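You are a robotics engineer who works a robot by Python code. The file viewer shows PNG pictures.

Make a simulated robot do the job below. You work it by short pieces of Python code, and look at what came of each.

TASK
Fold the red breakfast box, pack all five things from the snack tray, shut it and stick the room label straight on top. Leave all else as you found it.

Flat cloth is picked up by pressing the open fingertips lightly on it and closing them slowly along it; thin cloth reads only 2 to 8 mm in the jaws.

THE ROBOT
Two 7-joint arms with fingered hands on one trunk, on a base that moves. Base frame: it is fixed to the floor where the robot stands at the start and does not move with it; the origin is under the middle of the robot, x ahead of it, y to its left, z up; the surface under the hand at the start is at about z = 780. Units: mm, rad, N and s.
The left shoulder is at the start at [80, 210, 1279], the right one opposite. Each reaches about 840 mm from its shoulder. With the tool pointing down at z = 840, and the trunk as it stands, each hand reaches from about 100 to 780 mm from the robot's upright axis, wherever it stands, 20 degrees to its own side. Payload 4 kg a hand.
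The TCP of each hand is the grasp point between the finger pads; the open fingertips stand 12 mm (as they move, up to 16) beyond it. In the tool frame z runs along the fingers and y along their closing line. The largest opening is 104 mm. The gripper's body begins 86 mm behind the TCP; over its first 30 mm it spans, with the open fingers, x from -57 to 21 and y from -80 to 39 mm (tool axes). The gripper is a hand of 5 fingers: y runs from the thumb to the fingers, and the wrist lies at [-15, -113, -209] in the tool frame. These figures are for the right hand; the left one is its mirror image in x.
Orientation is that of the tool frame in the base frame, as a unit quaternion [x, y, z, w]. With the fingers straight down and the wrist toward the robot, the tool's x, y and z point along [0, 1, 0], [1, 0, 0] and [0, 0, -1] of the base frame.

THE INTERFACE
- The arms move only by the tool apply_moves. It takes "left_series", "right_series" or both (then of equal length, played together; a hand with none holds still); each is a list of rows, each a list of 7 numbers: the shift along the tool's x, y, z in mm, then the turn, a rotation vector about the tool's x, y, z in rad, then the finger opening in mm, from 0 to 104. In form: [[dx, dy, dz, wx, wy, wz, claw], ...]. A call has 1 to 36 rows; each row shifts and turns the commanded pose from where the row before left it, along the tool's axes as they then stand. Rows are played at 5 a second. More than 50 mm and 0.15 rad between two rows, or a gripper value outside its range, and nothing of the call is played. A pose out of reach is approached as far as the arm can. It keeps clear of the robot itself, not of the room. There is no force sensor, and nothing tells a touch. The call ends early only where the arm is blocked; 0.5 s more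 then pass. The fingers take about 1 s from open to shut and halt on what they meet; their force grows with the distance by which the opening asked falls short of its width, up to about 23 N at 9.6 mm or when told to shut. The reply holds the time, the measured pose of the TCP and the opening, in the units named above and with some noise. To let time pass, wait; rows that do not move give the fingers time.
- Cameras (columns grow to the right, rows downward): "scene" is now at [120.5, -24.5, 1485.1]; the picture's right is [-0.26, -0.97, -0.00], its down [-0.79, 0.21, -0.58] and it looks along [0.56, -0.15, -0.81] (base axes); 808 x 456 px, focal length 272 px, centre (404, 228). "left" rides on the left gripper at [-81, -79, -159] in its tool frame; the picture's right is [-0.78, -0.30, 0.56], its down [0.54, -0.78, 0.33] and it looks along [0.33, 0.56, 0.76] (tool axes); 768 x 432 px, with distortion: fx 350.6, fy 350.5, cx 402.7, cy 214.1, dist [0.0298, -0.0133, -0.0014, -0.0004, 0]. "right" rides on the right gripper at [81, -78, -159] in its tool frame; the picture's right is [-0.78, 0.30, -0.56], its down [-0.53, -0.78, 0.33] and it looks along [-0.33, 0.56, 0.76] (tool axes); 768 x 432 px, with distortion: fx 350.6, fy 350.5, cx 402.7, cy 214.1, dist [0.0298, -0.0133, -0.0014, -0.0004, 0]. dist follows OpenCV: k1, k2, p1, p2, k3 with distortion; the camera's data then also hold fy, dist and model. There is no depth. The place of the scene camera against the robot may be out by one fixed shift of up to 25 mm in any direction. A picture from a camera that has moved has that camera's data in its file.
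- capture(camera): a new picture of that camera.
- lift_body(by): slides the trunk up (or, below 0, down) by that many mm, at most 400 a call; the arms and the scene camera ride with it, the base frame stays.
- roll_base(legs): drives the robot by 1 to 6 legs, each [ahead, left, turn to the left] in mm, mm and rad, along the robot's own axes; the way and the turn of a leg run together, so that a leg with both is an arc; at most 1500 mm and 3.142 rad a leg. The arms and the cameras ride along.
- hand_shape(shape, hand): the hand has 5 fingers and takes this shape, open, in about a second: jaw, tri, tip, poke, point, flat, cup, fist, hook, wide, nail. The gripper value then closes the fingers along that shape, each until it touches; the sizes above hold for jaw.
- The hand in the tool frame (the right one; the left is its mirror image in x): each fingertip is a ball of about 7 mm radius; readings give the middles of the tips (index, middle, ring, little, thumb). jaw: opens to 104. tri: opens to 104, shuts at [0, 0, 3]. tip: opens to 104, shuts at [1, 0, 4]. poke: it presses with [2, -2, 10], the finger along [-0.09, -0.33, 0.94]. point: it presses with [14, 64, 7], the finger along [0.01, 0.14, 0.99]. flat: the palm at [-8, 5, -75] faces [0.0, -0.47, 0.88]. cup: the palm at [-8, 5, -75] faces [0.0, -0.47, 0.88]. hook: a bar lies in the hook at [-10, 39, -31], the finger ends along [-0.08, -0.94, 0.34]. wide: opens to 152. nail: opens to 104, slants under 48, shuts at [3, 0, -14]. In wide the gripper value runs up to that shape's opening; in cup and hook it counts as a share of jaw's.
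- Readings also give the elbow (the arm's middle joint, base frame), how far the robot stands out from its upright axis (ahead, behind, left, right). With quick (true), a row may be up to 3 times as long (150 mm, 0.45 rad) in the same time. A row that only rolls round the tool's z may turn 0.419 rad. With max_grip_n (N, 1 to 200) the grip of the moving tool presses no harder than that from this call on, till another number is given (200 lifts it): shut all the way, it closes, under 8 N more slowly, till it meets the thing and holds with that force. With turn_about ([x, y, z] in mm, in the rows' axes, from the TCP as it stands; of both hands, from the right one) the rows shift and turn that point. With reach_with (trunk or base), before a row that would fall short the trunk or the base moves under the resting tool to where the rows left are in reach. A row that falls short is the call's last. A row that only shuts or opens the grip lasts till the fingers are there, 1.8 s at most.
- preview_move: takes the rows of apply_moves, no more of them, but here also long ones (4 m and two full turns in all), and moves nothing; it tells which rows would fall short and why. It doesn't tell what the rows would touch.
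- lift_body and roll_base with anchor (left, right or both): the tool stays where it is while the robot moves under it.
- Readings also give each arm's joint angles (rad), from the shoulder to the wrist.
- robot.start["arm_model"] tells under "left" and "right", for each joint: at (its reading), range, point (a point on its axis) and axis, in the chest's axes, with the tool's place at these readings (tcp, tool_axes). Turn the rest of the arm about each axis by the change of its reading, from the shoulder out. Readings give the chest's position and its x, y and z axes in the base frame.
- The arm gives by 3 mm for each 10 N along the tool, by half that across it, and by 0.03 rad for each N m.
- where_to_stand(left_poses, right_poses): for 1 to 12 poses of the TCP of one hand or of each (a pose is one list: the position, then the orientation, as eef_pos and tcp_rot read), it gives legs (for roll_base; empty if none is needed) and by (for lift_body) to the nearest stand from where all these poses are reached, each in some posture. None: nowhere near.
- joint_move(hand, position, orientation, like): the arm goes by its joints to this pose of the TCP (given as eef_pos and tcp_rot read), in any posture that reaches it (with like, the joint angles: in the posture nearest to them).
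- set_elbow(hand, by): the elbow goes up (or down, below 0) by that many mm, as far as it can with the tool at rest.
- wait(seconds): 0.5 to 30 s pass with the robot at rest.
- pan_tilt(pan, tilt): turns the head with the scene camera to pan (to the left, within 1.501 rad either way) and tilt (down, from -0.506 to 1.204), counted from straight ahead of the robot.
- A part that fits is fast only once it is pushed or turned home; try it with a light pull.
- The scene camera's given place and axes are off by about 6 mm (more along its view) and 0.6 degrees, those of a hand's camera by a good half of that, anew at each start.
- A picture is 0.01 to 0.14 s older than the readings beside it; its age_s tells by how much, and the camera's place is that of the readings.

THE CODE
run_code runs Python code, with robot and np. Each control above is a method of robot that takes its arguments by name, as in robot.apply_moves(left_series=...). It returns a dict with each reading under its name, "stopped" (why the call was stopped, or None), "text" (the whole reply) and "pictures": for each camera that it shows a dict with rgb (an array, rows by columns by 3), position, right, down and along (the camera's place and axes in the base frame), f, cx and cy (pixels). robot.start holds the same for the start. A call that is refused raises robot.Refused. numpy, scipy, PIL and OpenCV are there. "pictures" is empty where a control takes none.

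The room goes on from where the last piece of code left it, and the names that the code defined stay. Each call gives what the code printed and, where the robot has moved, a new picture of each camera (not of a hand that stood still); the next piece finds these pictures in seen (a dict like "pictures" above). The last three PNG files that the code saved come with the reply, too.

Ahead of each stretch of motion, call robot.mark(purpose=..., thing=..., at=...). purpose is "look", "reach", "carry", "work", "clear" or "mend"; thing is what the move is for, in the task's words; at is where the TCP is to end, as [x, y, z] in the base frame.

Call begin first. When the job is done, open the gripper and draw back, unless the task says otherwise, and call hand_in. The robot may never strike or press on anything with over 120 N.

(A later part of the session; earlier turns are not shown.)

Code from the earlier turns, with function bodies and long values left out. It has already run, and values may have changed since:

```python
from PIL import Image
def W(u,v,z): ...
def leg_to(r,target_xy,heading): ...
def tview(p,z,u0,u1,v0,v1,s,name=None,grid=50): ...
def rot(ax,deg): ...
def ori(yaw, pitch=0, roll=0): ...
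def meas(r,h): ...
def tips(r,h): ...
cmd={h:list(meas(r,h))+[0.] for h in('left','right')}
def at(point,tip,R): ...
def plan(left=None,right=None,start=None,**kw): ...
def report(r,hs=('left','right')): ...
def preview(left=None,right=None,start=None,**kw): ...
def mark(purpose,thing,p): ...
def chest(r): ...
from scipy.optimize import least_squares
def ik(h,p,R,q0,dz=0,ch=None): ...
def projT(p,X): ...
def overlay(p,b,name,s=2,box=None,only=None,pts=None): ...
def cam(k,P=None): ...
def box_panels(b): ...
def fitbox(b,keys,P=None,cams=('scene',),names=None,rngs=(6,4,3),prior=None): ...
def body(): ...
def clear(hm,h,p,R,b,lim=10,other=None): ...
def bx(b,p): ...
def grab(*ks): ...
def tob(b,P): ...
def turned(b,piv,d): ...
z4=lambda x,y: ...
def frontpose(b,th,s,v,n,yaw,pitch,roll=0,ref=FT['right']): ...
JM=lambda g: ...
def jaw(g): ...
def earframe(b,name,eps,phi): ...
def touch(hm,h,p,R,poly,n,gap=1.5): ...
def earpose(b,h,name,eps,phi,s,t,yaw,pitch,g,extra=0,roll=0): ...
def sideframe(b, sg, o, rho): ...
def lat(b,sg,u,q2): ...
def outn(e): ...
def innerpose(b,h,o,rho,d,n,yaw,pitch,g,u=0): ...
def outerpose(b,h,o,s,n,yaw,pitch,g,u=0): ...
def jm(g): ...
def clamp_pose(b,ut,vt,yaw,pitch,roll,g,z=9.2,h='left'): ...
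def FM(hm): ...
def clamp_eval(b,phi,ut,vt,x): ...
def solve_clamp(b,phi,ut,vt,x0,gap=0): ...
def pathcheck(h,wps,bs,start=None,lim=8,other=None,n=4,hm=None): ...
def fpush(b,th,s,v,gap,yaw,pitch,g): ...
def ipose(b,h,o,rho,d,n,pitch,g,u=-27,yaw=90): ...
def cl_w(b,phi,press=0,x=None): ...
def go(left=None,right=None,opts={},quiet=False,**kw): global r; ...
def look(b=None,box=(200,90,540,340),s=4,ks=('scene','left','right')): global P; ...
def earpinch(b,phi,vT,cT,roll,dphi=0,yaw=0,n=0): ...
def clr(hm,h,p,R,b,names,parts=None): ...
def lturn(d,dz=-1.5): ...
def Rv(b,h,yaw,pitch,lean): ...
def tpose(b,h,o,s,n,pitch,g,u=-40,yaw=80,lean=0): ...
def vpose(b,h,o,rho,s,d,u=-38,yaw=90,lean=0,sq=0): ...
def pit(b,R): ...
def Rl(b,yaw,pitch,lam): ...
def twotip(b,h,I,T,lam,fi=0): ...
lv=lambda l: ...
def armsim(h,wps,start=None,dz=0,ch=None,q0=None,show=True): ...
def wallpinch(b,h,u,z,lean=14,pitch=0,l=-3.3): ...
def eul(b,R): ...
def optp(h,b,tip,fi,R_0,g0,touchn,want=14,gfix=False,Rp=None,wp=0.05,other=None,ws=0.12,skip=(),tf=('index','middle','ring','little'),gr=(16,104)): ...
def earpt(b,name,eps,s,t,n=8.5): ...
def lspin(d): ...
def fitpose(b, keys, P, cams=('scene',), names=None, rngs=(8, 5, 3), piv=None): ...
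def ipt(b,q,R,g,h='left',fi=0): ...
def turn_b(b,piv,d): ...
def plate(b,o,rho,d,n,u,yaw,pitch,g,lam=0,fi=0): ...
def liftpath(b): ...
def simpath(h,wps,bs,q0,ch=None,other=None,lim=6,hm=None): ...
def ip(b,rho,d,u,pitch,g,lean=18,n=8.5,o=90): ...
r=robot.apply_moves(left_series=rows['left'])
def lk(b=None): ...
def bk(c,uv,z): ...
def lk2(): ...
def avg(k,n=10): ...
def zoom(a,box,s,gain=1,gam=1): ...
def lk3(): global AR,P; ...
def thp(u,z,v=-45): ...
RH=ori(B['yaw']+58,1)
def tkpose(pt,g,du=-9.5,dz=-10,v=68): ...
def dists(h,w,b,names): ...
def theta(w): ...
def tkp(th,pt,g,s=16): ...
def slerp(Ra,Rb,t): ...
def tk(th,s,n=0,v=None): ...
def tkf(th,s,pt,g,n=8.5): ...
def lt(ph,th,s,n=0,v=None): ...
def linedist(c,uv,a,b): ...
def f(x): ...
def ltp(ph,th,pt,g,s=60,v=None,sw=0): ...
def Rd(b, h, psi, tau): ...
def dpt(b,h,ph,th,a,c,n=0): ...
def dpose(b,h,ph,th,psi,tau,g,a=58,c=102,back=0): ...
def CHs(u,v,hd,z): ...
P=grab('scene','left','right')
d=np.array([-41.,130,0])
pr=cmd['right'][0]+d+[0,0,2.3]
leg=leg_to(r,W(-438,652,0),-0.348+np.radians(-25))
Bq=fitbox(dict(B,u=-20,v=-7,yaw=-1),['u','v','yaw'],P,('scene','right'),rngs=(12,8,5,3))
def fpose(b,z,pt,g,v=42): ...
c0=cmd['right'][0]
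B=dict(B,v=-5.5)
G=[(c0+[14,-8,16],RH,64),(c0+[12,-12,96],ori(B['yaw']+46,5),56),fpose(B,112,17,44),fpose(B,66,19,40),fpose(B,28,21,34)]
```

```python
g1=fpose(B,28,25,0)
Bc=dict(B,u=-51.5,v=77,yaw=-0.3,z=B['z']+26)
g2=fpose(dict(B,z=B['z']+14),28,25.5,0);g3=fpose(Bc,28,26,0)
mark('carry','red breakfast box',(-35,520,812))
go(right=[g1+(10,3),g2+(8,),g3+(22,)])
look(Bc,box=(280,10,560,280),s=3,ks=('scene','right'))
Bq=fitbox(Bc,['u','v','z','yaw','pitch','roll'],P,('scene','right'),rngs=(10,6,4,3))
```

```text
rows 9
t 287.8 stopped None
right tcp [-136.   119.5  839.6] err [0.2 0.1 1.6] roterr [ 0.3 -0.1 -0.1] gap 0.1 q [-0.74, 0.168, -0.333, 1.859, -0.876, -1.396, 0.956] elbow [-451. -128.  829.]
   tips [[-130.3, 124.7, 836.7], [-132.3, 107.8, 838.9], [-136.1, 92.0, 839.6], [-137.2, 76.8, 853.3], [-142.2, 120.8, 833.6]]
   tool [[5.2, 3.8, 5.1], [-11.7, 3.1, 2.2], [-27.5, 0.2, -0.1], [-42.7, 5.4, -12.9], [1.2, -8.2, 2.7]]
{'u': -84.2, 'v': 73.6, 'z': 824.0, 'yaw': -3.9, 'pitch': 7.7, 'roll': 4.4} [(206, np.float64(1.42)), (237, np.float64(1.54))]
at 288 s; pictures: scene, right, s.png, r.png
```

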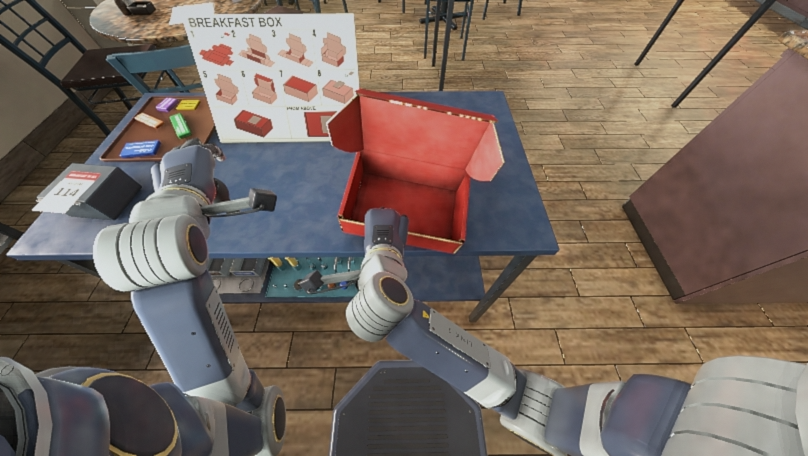

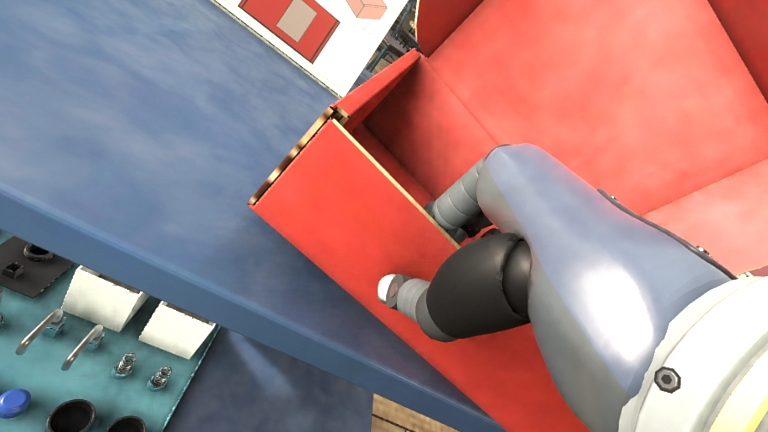

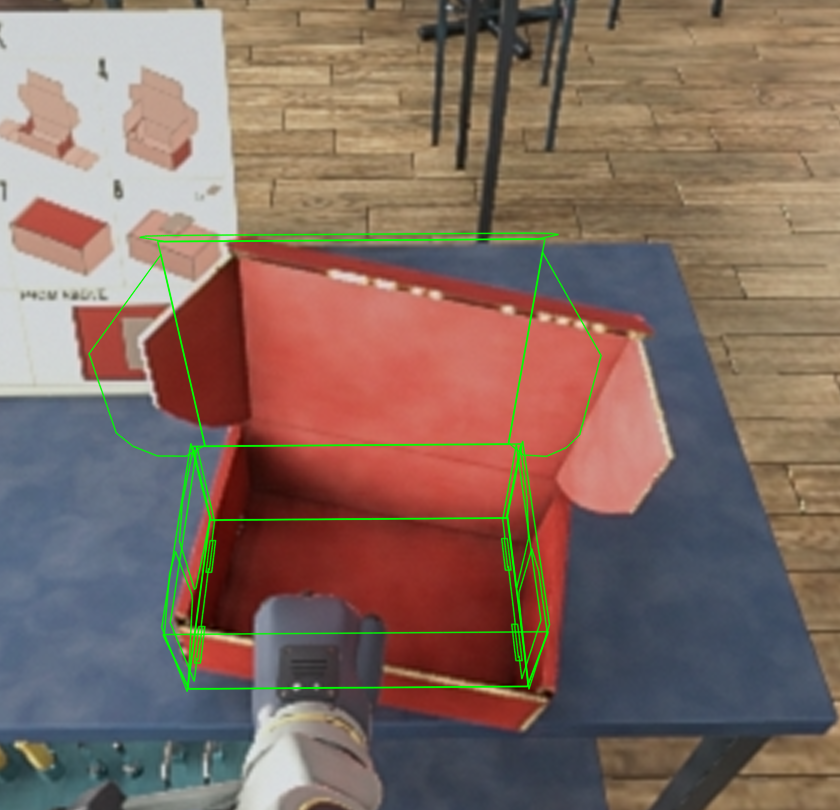

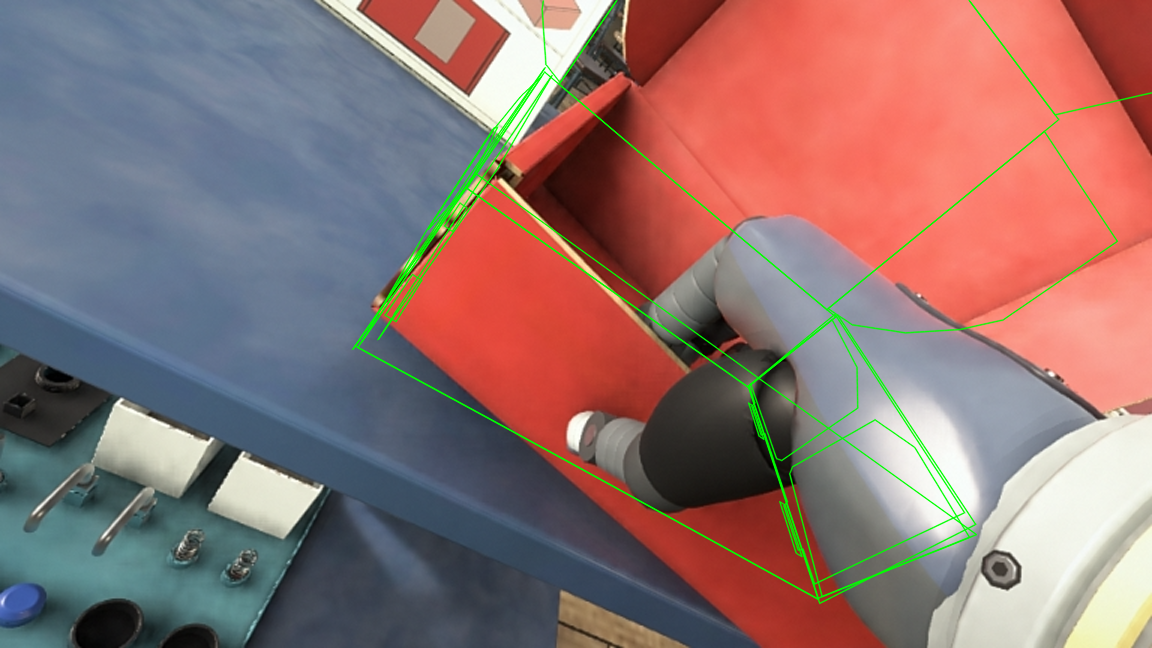

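```python
Bq=fitbox(dict(B,u=-62,v=62,z=800,yaw=-9,roll=7,pitch=0),['u','v','z','yaw','pitch','roll'],P,('scene','right'),rngs=(14,10,6,4,3))
overlay(cam('scene',P),Bq,'s.png',3,box=(280,10,560,280));overlay(cam('right',P),Bq,'r.png',1.5)
print(box_panels(Bq)['base'].round());print(dists('right',(*meas(r,'right'),2),Bq,['F']))
```

```text
{'u': -61.0, 'v': 73.6, 'z': 814.6, 'yaw': -7.7, 'pitch': -10.5, 'roll': 10.5} [(417, np.float64(1.23)), (226, np.float64(1.46))]
[[-153.  -38.  777.]
 [   6.  -59.  807.]
 [  31.  185.  852.]
 [-128.  207.  822.]]
{'F': ('thumb5', np.float64(-7.6))}
at 288 s; pictures: s.png, r.png
```

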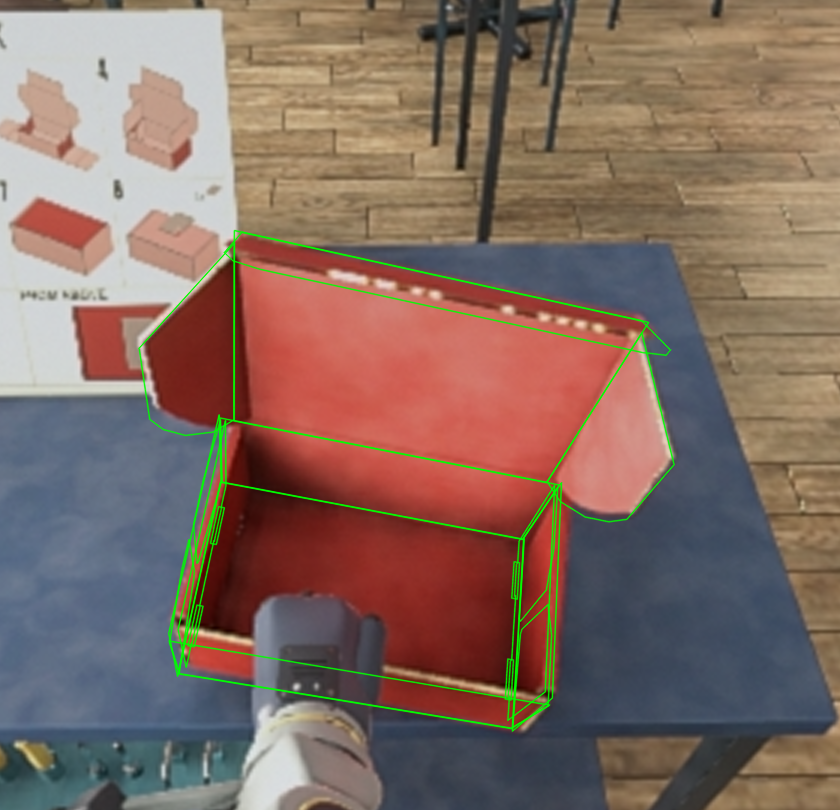

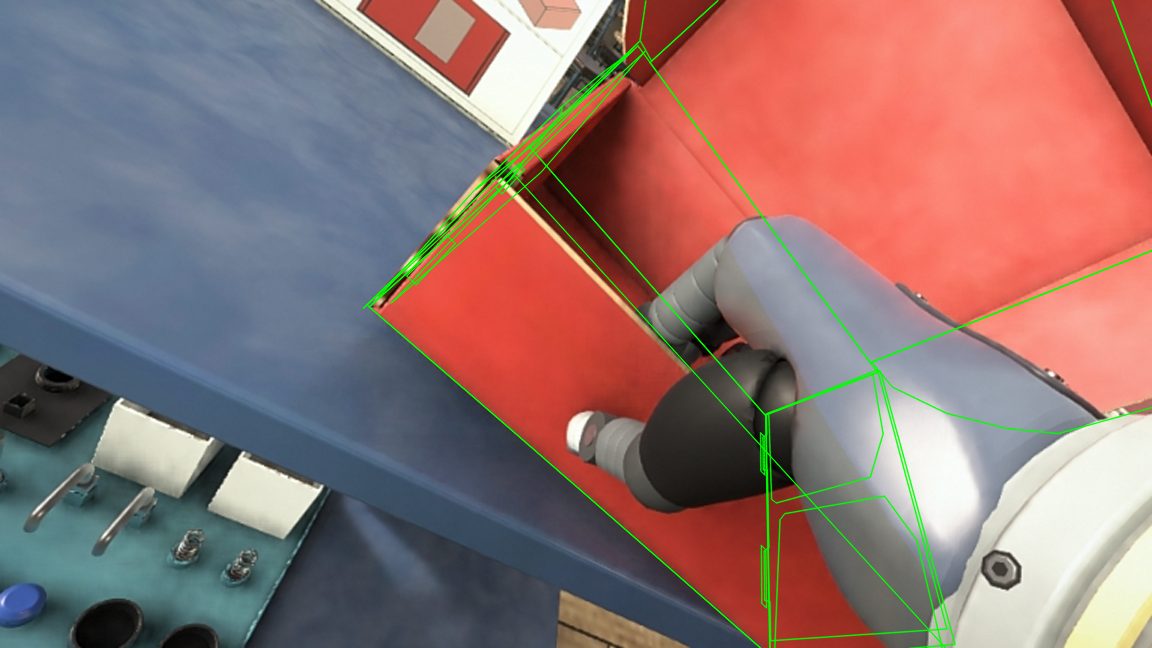

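```python
cs=cam('scene',P);cr=cam('right',P)
def pt_s(x,y): return (280+x/3,10+y/3)
def M_(b): return rot('z',b['yaw'])@rot('y',b['pitch'])@rot('x',b['roll'])
obs=[(cs,pt_s(524,730),(-82.5,-125,-1)),(cs,pt_s(556,698),(-88,-124,82)),(cs,pt_s(178,630),(-88,124,82)),(cs,pt_s(570,492),(82,-125,84)),(cs,pt_s(232,426),(82,125,84)),
     (cr,(376/1.5,306/1.5),(-83,125,-1)),(cr,(499/1.5,181/1.5),(-88,124,82)),(cr,(626/1.5,74/1.5),(82,123,85)),(cs,pt_s(236,243),(82,110,240))]
def f(x):
    b=dict(zip(['u','v','z','yaw','pitch','roll'],x));M=M_(b)
    return np.concatenate([projT(c,[np.array(x[:3])+M@np.array(X)])[0]-uv for c,uv,X in obs])
s=least_squares(f,[-61,68,810,-9,-6,10],loss='soft_l1');print(s.x.round(1),s.fun.round(1))
Bh=dict(B,**dict(zip(['u','v','z','yaw','pitch','roll'],s.x)));print(box_panels(Bh)['base'].round())
overlay(cs,Bh,'s.png',3,box=(280,10,560,280))
```

```text
[-55.9  64.7 807.9 -10.2  -8.1   6.3] [-1.4 -0.5 -2.2 -0.3 -2.  -0.9 -0.3 -3.7 -0.2 -2.9 -1.2  8.3  0.2  0.
  1.8  0.6  0.3 -2.2]
[[-155.  -44.  783.]
 [   3.  -72.  806.]
 [  43.  173.  833.]
 [-115.  201.  810.]]
at 288 s; pictures: s.png
```

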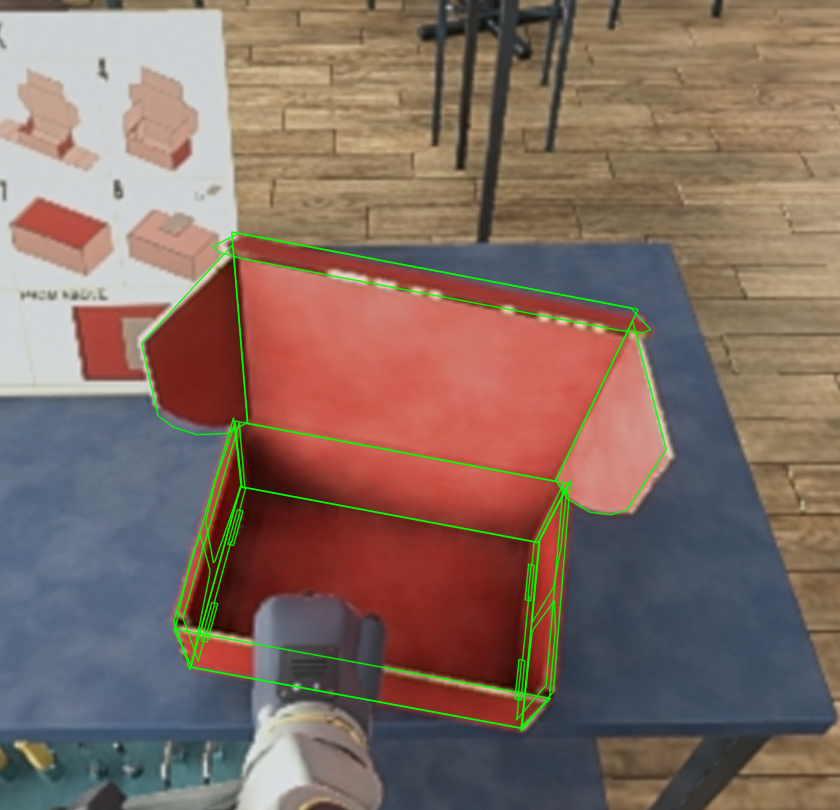

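```python
def retarget(h,b_now,b_to):
    D=M_(b_to)@M_(b_now).T;c0=np.array([b_now[k] for k in'uvz']);c1=np.array([b_to[k] for k in'uvz'])
    return c1+D@(cmd[h][0]-c0),D@cmd[h][1],cmd[h][2]
w=retarget('right',Bh,Bc);print(w[0].round(),eul(B,w[1]))
go(right=[w+(10,3)])
look(Bc,box=(280,10,560,280),s=3,ks=('scene','right'))
Bq=fitbox(Bc,['u','v','z','yaw','pitch','roll'],P,('scene','right'),rngs=(8,6,4,3))
```

```text
[-135.  122.  845.] [13. 17. -5.]
rows 3
t 289.4 stopped None
right tcp [-134.9  120.9  845. ] err [-0.1 -0.7 -0. ] roterr [ 0.3 -0.1  0.1] gap 0.1 q [-0.682, 0.253, -0.286, 1.904, -0.602, -1.457, 0.618] elbow [-430. -114.  834.]
   tips [[-131.3, 126.5, 841.9], [-129.4, 109.9, 844.7], [-130.2, 93.9, 847.3], [-128.0, 80.6, 861.3], [-142.0, 120.5, 839.9]]
   tool [[5.1, 3.5, 3.9], [-11.7, 3.1, 2.2], [-27.5, 0.2, -0.1], [-42.1, 3.9, -12.4], [1.2, -8.2, 2.7]]
{'u': -55.0, 'v': 83.6, 'z': 813.9, 'yaw': 1.1, 'pitch': -2.3, 'roll': 1.9} [(407, np.float64(1.16)), (195, np.float64(0.96))]
at 289 s; pictures: scene, right, s.png, r.png
```

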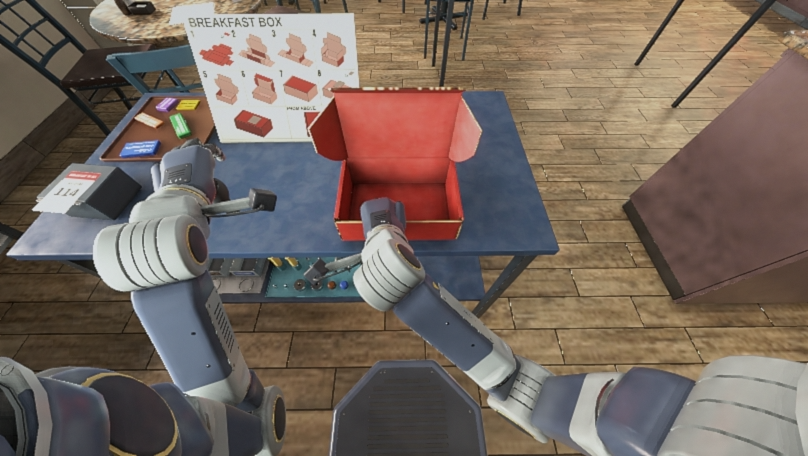

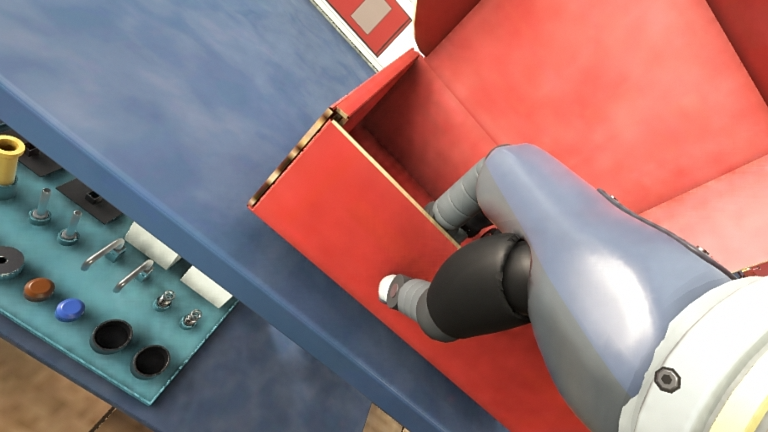

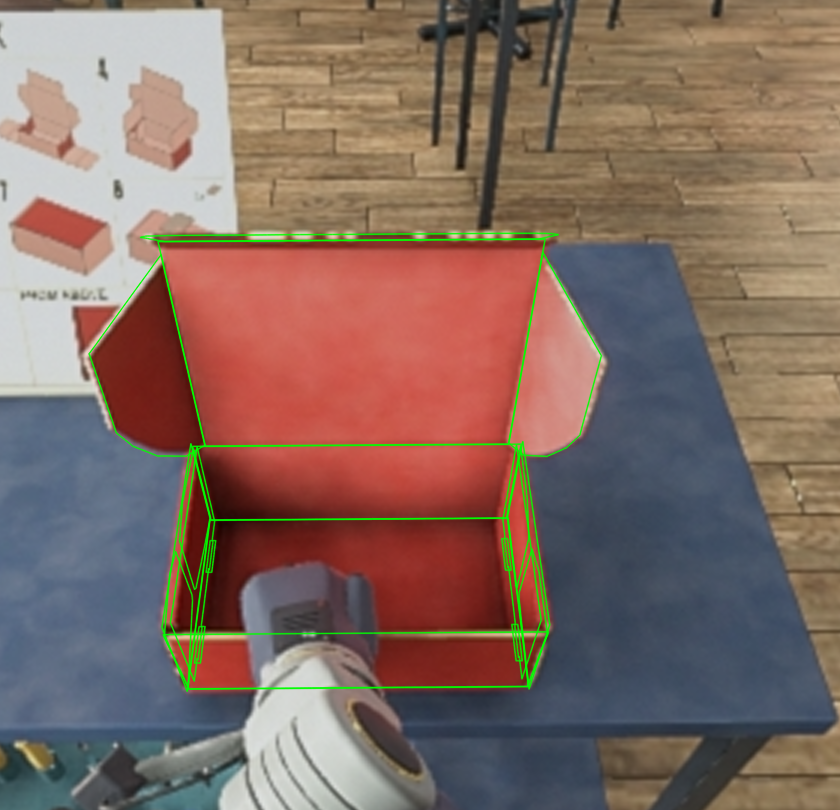

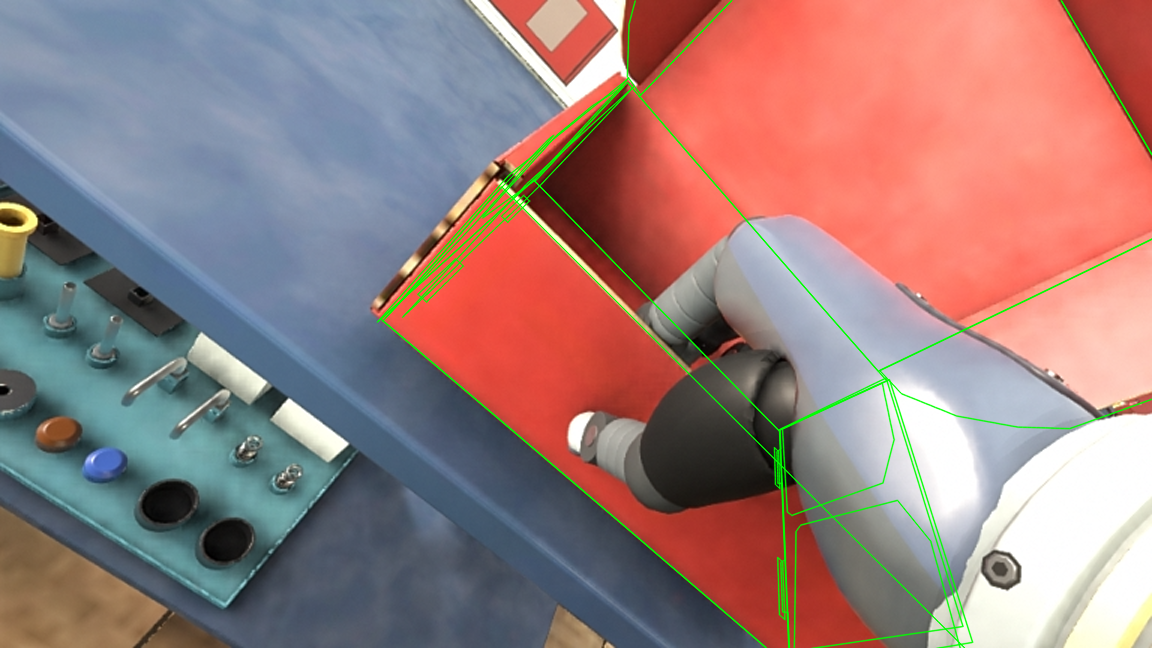

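```python
leg=leg_to(r,W(-438,652,0),-0.348+np.radians(-25));print(leg)
c_before=chest(r)
r=robot.roll_base(legs=[leg]);print(r['stopped'],r['time_s'],[l for l in r['text'].split('\n') if not l.startswith(('left_','right_'))])
c_after=chest(r);D=c_after[1]@c_before[1].T
for h in cmd: cmd[h]=[c_after[0]+D@(cmd[h][0]-c_before[0]),D@cmd[h][1],cmd[h][2]]
pc=c_after[0]+D@(np.array([Bc[k] for k in'uvz'])-c_before[0]);dy=np.degrees(np.arctan2(D[1,0],D[0,0]))
Bc=dict(Bc,u=pc[0],v=pc[1],z=pc[2],yaw=Bc['yaw']+dy);print(c_after[0],dy,pc);report(r)
look(Bc,box=(280,10,560,280),s=3,ks=('scene',))
```

```text
[-7.488516300062033, 602.5005690765845, -0.43133231299858243]
None 293.0 ['time_s: 293.0', 'trunk travel left (down, up): [-503.0, 337.0]', 'robot x, y, heading: [299.0, 143.9, -0.788]', 'stands out: [504.0, 270.0, 380.0, 301.0]', 'chest position: [300.4, 142.5, 1128.5]', 'chest axes: [[0.7049, -0.7093, -0.0016], [0.7093, 0.7049, 0.0], [0.0012, -0.0012, 1.0]]', 'head pan, tilt: [0.0, 1.0]']
[-430.25530564  653.57614856 1128.5       ] -24.923977688635485 [ 32.13211777 449.53525597 806.63553575]
t 293.0 stopped None
left tcp [112.7 750.6 966.3] err [-0.7 -0.7  1.7] roterr [ 0.   0.1 -0.2] gap 80.3 q [0.815, 0.162, -0.592, 2.388, -0.115, -1.333, 0.168] elbow [-247.  833.  831.]
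   tips [[152.4, 741.8, 987.3], [155.1, 758.5, 987.5], [154.3, 776.3, 989.9], [148.6, 790.5, 1004.6], [73.2, 753.0, 939.0]]
   tool [[-6.5, 45.2, 3.4], [10.3, 46.8, 4.2], [28.0, 46.6, 1.2], [41.9, 48.8, -14.7], [0.2, -48.0, 2.3]]
right tcp [-25.5 525.7 843.6] err [-0.8  0.7 -0.8] roterr [ 0.3 -0.2  0.1] gap 0.1 q [-0.682, 0.25, -0.286, 1.902, -0.604, -1.456, 0.62] elbow [-397.  437.  832.]
   tips [[-18.8, 528.8, 839.8], [-25.1, 513.4, 843.3], [-31.7, 499.7, 846.5], [-39.1, 487.0, 858.6], [-33.1, 527.4, 837.8]]
   tool [[5.0, 4.4, 4.9], [-11.7, 3.1, 2.2], [-26.9, 1.1, -0.5], [-42.0, 0.6, -12.1], [0.1, -9.2, 3.3]]
at 293 s; pictures: scene, right, left, s.png
```

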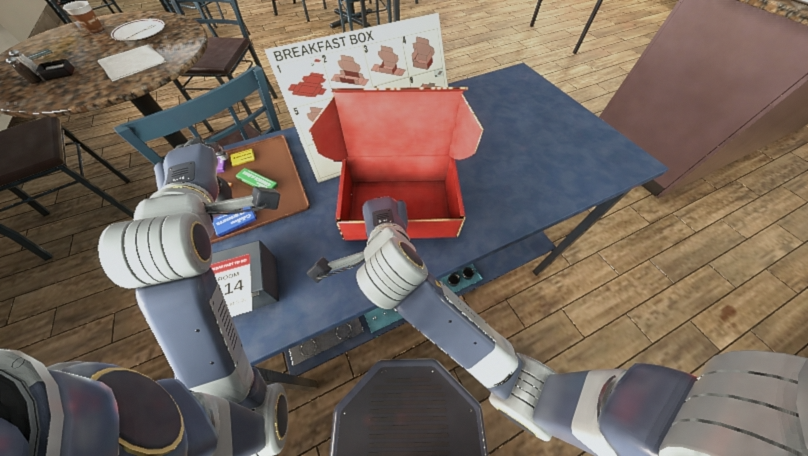

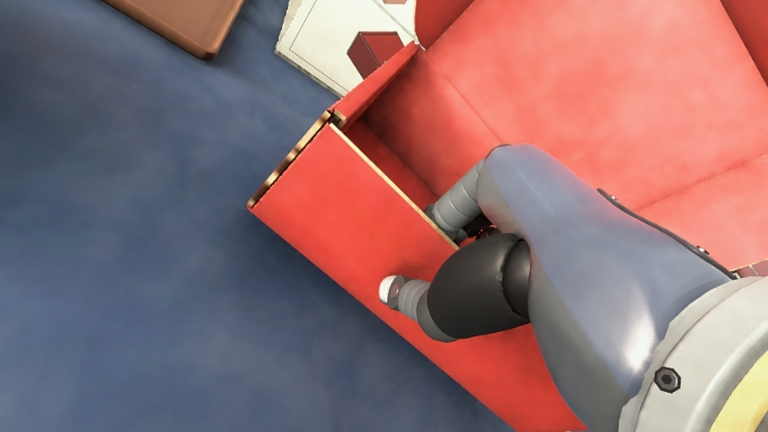

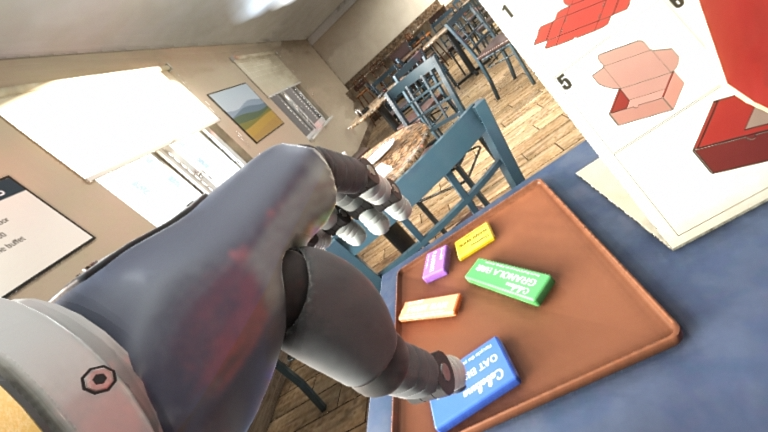

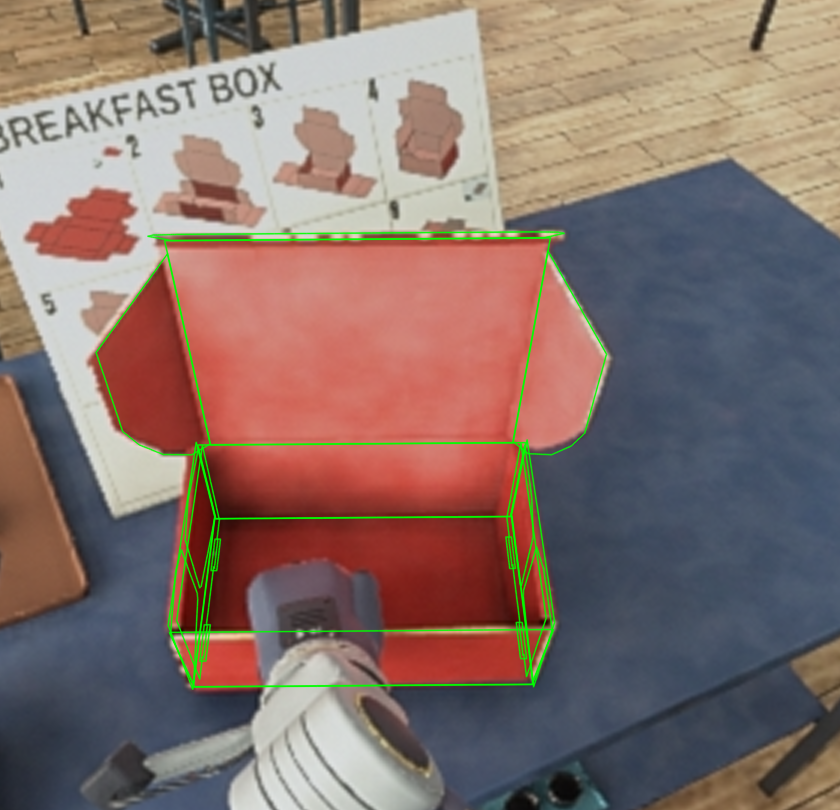

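```python
PT1={k:cam(k,P) for k in('scene','left')}
Bd=dict(Bc,u=18,v=441,z=781.3)
w=retarget('right',Bc,dict(Bd,z=790));w2=retarget('right',Bc,dict(Bd,z=780.3))
REST=(bx(Bd,(-95,-262,150)),Rd(Bd,'right',-55,40),56)
up=(w2[0]+[-4,2,50],w2[1],38);up2=(w2[0]+[-12,-2,92],slerp(w2[1],REST[1],0.1),44)
mid=(bx(Bd,(-125,-120,150)),slerp(w2[1],REST[1],0.55),50)
pathcheck('right',[up,up2,mid,REST],[Bd]*4,start=(w2[0],w2[1],36),lim=6)
mark('carry','red breakfast box',w2[0])
go(right=[w+(10,),w2+(5,)])
mark('clear','red breakfast box',REST[0])
go(right=[(w2[0],w2[1],36,10,2),up+(22,),up2+(30,),mid,REST])
B=dict(Bd);P=grab('scene','left','right')
B=fitbox(B,['u','v','yaw','lid','F'],P,('scene','right'),rngs=(8,6,4,3))
overlay(cam('scene',P),B,'s.png',3,box=(280,10,560,280));overlay(cam('right',P),B,'r.png',1.5)
```

```text
0 [-43. 519. 868.] 38 [] ik 0.0 [-0.68  0.26 -0.29  2.   -0.6  -1.55  0.56]
1 [-51. 515. 910.] 44 [] ik 0.0 [-0.7   0.34 -0.26  2.09 -0.58 -1.67  0.58]
2 [-146.  386.  931.] 50 [] ik 7.3 [-0.57 -0.07  0.35  2.55 -0.03 -1.51  0.62]
3 [-180.  244.  931.] 56 [] ik 0.0 [-0.07  0.03  0.84  2.33  0.76 -1.59  0.47]
rows 5
t 294.3 stopped None
right tcp [-38.5 516.3 819.8] err [ 0.2 -0.2  1.7] roterr [ 0.1 -0.4  0.2] gap 0.1 q [-0.665, 0.143, -0.286, 1.922, -0.628, -1.368, 0.648] elbow [-428.  429.  830.]
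   tips [[-32.2, 520.1, 816.8], [-38.2, 504.0, 819.6], [-46.1, 489.3, 822.5], [-52.2, 477.6, 834.8], [-46.2, 518.0, 813.9]]
   tool [[5.5, 4.1, 4.0], [-11.7, 3.1, 2.2], [-28.2, 0.0, -0.5], [-42.0, 0.6, -12.1], [0.1, -9.2, 3.3]]
rows 14
t 298.1 stopped None
right tcp [-129.7  420.5  929.3] err [ 49.9 176.   -2. ] roterr [-29.6  11.3  19.2] gap 48.1 q [-0.476, -0.012, -0.056, 2.522, -0.302, -1.564, 0.663] elbow [-475.  428.  827.]
   tips [[-101.4, 407.9, 935.9], [-108.1, 394.0, 929.1], [-117.7, 379.5, 927.2], [-128.8, 364.1, 933.7], [-153.4, 438.4, 918.5]]
   tool [[5.8, 30.9, 3.8], [-11.0, 31.9, 5.0], [-27.9, 32.4, 0.4], [-43.1, 34.4, -12.4], [-0.9, -31.5, 2.6]]
{'u': 18.5, 'v': 448.8, 'yaw': -23.3, 'lid': -2.7, 'F': 85.8} [(364, np.float64(1.11)), (283, np.float64(1.71))]
at 298 s; pictures: scene, right, s.png, r.png
```

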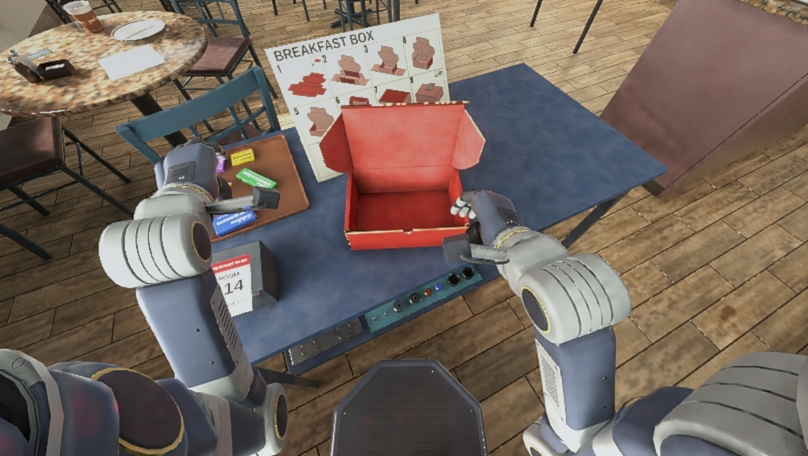

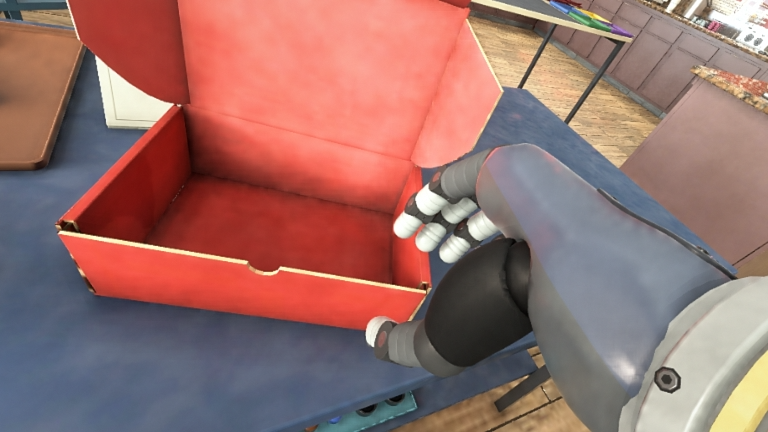

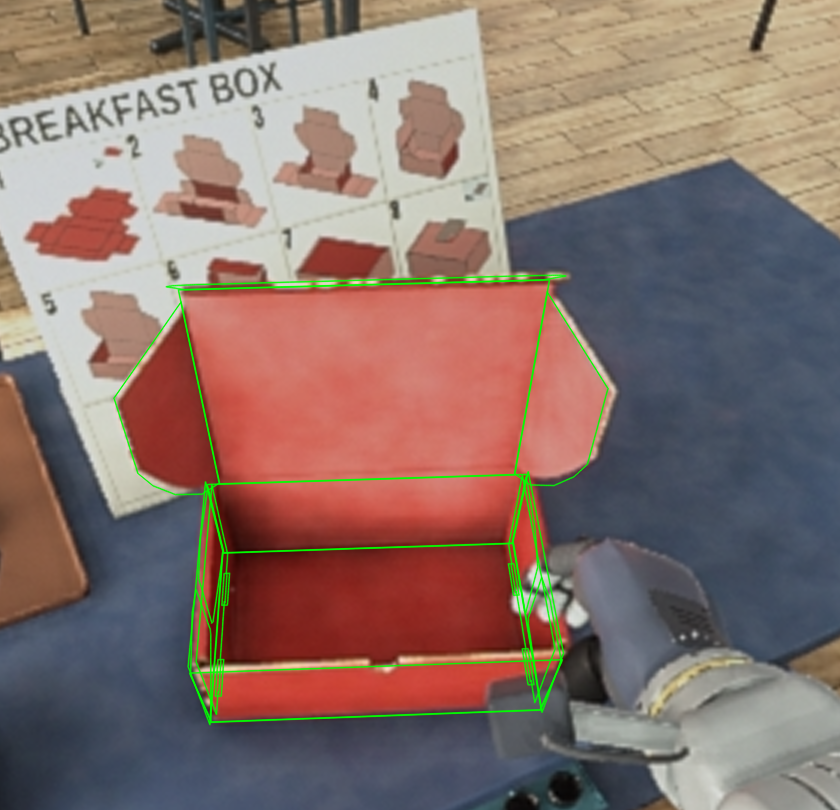

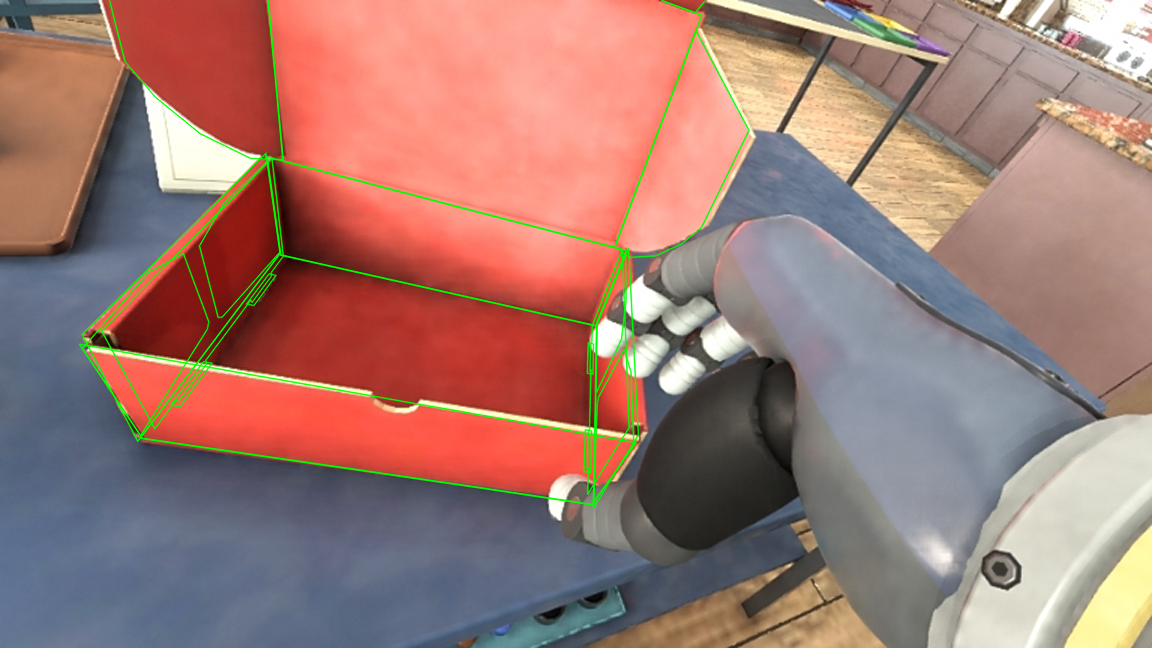

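```python
import inspect
print(r.keys())
for h in ('left','right'):
    p,R=meas(r,h)[:2]
    print(h,np.round(p,1),np.round(R,3), cmd[h][0], cmd[h][2])
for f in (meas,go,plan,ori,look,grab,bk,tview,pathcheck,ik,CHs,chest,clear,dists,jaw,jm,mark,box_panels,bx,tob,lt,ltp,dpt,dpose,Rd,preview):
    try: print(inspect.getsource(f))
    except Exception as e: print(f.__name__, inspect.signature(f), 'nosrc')
```

```text
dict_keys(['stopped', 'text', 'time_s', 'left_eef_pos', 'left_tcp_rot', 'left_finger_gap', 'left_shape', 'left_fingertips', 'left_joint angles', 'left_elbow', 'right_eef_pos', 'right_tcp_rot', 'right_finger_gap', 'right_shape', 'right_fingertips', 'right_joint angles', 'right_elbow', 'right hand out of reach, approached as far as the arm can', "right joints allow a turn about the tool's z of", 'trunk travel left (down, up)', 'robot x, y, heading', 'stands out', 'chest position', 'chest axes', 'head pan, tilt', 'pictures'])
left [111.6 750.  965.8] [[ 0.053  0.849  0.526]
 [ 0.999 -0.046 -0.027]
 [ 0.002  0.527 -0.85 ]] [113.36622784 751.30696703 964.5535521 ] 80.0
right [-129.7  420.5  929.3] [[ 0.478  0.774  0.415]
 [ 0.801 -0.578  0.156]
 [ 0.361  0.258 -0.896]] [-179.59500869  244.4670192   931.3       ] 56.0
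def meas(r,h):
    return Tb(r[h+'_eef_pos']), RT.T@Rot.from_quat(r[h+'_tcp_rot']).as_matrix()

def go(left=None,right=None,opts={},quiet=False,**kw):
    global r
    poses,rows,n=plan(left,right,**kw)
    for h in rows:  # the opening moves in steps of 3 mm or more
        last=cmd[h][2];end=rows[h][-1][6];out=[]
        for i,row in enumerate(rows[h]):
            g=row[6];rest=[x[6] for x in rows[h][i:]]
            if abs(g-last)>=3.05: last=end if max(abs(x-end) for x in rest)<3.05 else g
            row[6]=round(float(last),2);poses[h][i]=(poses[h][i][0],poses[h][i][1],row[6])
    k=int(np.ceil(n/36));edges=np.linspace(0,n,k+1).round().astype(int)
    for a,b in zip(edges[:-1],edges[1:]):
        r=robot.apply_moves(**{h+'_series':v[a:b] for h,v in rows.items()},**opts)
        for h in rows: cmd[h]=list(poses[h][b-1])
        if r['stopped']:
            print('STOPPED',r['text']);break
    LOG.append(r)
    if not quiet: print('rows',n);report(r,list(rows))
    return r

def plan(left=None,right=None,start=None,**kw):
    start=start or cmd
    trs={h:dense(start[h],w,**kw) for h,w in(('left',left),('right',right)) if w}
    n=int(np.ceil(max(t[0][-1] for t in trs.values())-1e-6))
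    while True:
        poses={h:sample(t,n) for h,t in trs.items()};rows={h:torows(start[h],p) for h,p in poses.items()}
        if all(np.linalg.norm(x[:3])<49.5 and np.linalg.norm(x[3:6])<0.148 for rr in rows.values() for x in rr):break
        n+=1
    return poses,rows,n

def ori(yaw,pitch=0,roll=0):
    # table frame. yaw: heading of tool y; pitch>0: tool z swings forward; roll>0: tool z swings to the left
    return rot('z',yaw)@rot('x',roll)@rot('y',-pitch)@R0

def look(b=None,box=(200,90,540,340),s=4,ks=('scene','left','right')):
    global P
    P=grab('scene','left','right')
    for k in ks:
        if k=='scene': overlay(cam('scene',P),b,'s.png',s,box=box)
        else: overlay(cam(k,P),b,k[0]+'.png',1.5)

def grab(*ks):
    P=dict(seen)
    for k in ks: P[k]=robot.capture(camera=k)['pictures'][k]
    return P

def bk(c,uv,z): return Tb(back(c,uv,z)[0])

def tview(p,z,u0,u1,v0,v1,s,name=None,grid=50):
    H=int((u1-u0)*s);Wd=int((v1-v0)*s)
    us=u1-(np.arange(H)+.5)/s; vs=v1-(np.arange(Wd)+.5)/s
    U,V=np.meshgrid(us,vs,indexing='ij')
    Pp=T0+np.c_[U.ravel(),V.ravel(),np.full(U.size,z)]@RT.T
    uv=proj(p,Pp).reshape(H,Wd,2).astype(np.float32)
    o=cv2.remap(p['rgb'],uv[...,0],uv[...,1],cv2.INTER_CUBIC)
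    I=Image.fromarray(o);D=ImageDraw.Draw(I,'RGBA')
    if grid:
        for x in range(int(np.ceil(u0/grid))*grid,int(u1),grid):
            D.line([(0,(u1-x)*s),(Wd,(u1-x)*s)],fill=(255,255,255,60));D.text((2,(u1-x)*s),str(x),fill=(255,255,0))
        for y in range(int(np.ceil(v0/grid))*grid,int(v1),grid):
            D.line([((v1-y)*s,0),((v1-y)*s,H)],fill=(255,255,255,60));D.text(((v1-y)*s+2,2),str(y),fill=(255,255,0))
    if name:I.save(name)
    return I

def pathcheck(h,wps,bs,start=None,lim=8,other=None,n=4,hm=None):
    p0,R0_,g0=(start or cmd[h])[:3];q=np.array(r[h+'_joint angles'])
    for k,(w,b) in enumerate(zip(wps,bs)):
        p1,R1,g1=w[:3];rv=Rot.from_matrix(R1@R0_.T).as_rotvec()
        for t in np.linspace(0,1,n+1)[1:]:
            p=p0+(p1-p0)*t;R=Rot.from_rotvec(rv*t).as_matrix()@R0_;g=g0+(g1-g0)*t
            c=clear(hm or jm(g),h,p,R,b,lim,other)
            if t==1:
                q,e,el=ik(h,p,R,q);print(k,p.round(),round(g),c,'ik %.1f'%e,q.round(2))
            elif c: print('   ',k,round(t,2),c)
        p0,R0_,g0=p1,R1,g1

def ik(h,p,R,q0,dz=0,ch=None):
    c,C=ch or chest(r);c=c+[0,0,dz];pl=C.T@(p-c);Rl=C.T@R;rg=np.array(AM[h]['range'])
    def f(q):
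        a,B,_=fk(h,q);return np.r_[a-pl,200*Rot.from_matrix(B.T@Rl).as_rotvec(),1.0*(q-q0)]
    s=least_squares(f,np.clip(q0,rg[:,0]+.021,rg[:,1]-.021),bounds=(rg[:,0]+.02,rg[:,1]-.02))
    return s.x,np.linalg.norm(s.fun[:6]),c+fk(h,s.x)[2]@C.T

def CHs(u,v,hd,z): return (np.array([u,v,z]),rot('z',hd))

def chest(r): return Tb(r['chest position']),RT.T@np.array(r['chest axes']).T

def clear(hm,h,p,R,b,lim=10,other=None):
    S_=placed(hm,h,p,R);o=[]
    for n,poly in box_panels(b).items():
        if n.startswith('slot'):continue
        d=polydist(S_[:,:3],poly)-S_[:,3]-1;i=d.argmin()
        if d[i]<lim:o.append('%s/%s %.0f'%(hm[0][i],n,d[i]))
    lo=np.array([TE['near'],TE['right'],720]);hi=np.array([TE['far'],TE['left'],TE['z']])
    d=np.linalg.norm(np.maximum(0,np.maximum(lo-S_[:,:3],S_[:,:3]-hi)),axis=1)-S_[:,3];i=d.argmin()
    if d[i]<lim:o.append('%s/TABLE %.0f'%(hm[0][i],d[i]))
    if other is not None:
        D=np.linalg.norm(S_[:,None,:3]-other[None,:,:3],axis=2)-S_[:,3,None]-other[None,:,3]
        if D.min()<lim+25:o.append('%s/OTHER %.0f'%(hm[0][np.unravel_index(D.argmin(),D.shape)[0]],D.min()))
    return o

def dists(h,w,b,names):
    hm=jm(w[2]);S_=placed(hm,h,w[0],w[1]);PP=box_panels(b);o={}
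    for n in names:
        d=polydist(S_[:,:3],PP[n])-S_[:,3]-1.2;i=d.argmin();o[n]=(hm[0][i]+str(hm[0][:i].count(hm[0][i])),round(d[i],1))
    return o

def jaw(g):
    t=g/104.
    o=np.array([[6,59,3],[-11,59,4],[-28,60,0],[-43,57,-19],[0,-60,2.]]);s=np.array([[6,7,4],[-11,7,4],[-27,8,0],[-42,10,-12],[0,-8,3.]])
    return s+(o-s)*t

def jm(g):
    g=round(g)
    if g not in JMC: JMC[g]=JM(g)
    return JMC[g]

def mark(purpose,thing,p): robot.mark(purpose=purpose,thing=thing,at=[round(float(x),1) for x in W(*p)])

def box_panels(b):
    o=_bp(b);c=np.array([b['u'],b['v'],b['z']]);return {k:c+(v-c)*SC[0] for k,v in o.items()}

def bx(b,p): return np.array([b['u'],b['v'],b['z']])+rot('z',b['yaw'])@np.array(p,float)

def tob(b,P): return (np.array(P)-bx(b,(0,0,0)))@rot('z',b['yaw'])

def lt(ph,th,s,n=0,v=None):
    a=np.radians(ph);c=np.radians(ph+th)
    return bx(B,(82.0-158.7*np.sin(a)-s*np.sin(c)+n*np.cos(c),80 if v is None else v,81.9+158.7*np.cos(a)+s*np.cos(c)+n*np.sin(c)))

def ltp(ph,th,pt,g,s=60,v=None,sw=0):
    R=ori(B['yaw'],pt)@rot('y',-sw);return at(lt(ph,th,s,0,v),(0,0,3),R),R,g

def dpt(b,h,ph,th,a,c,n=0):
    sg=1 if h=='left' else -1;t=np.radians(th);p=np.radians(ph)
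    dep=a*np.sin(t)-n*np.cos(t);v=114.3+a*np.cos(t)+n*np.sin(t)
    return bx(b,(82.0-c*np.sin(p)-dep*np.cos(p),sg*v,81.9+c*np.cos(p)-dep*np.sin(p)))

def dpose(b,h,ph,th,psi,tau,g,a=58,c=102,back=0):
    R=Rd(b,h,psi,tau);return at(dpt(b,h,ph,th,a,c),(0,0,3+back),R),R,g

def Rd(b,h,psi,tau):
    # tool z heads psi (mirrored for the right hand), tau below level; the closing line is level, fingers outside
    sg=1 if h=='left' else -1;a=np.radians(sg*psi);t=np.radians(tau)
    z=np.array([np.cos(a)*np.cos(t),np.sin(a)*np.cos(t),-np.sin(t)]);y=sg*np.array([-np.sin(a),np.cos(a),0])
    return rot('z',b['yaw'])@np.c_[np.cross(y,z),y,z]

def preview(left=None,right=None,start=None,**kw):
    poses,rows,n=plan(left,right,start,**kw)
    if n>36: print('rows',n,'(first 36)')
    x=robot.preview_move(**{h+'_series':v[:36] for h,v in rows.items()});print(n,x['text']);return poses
at 298 s; pictures: none, as the robot has not moved
```

```python
cmd['right']=list(meas(r,'right'))+[48.]
P=grab('scene','left','right')
Image.fromarray(P['scene']['rgb']).resize((1616,912),Image.LANCZOS).save('s.png')
Image.fromarray(P['left']['rgb']).resize((1536,864),Image.LANCZOS).save('l.png')
Image.fromarray(P['right']['rgb']).resize((1152,648),Image.LANCZOS).save('r.png')
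```

```text
at 298 s; pictures: s.png, l.png, r.png
```

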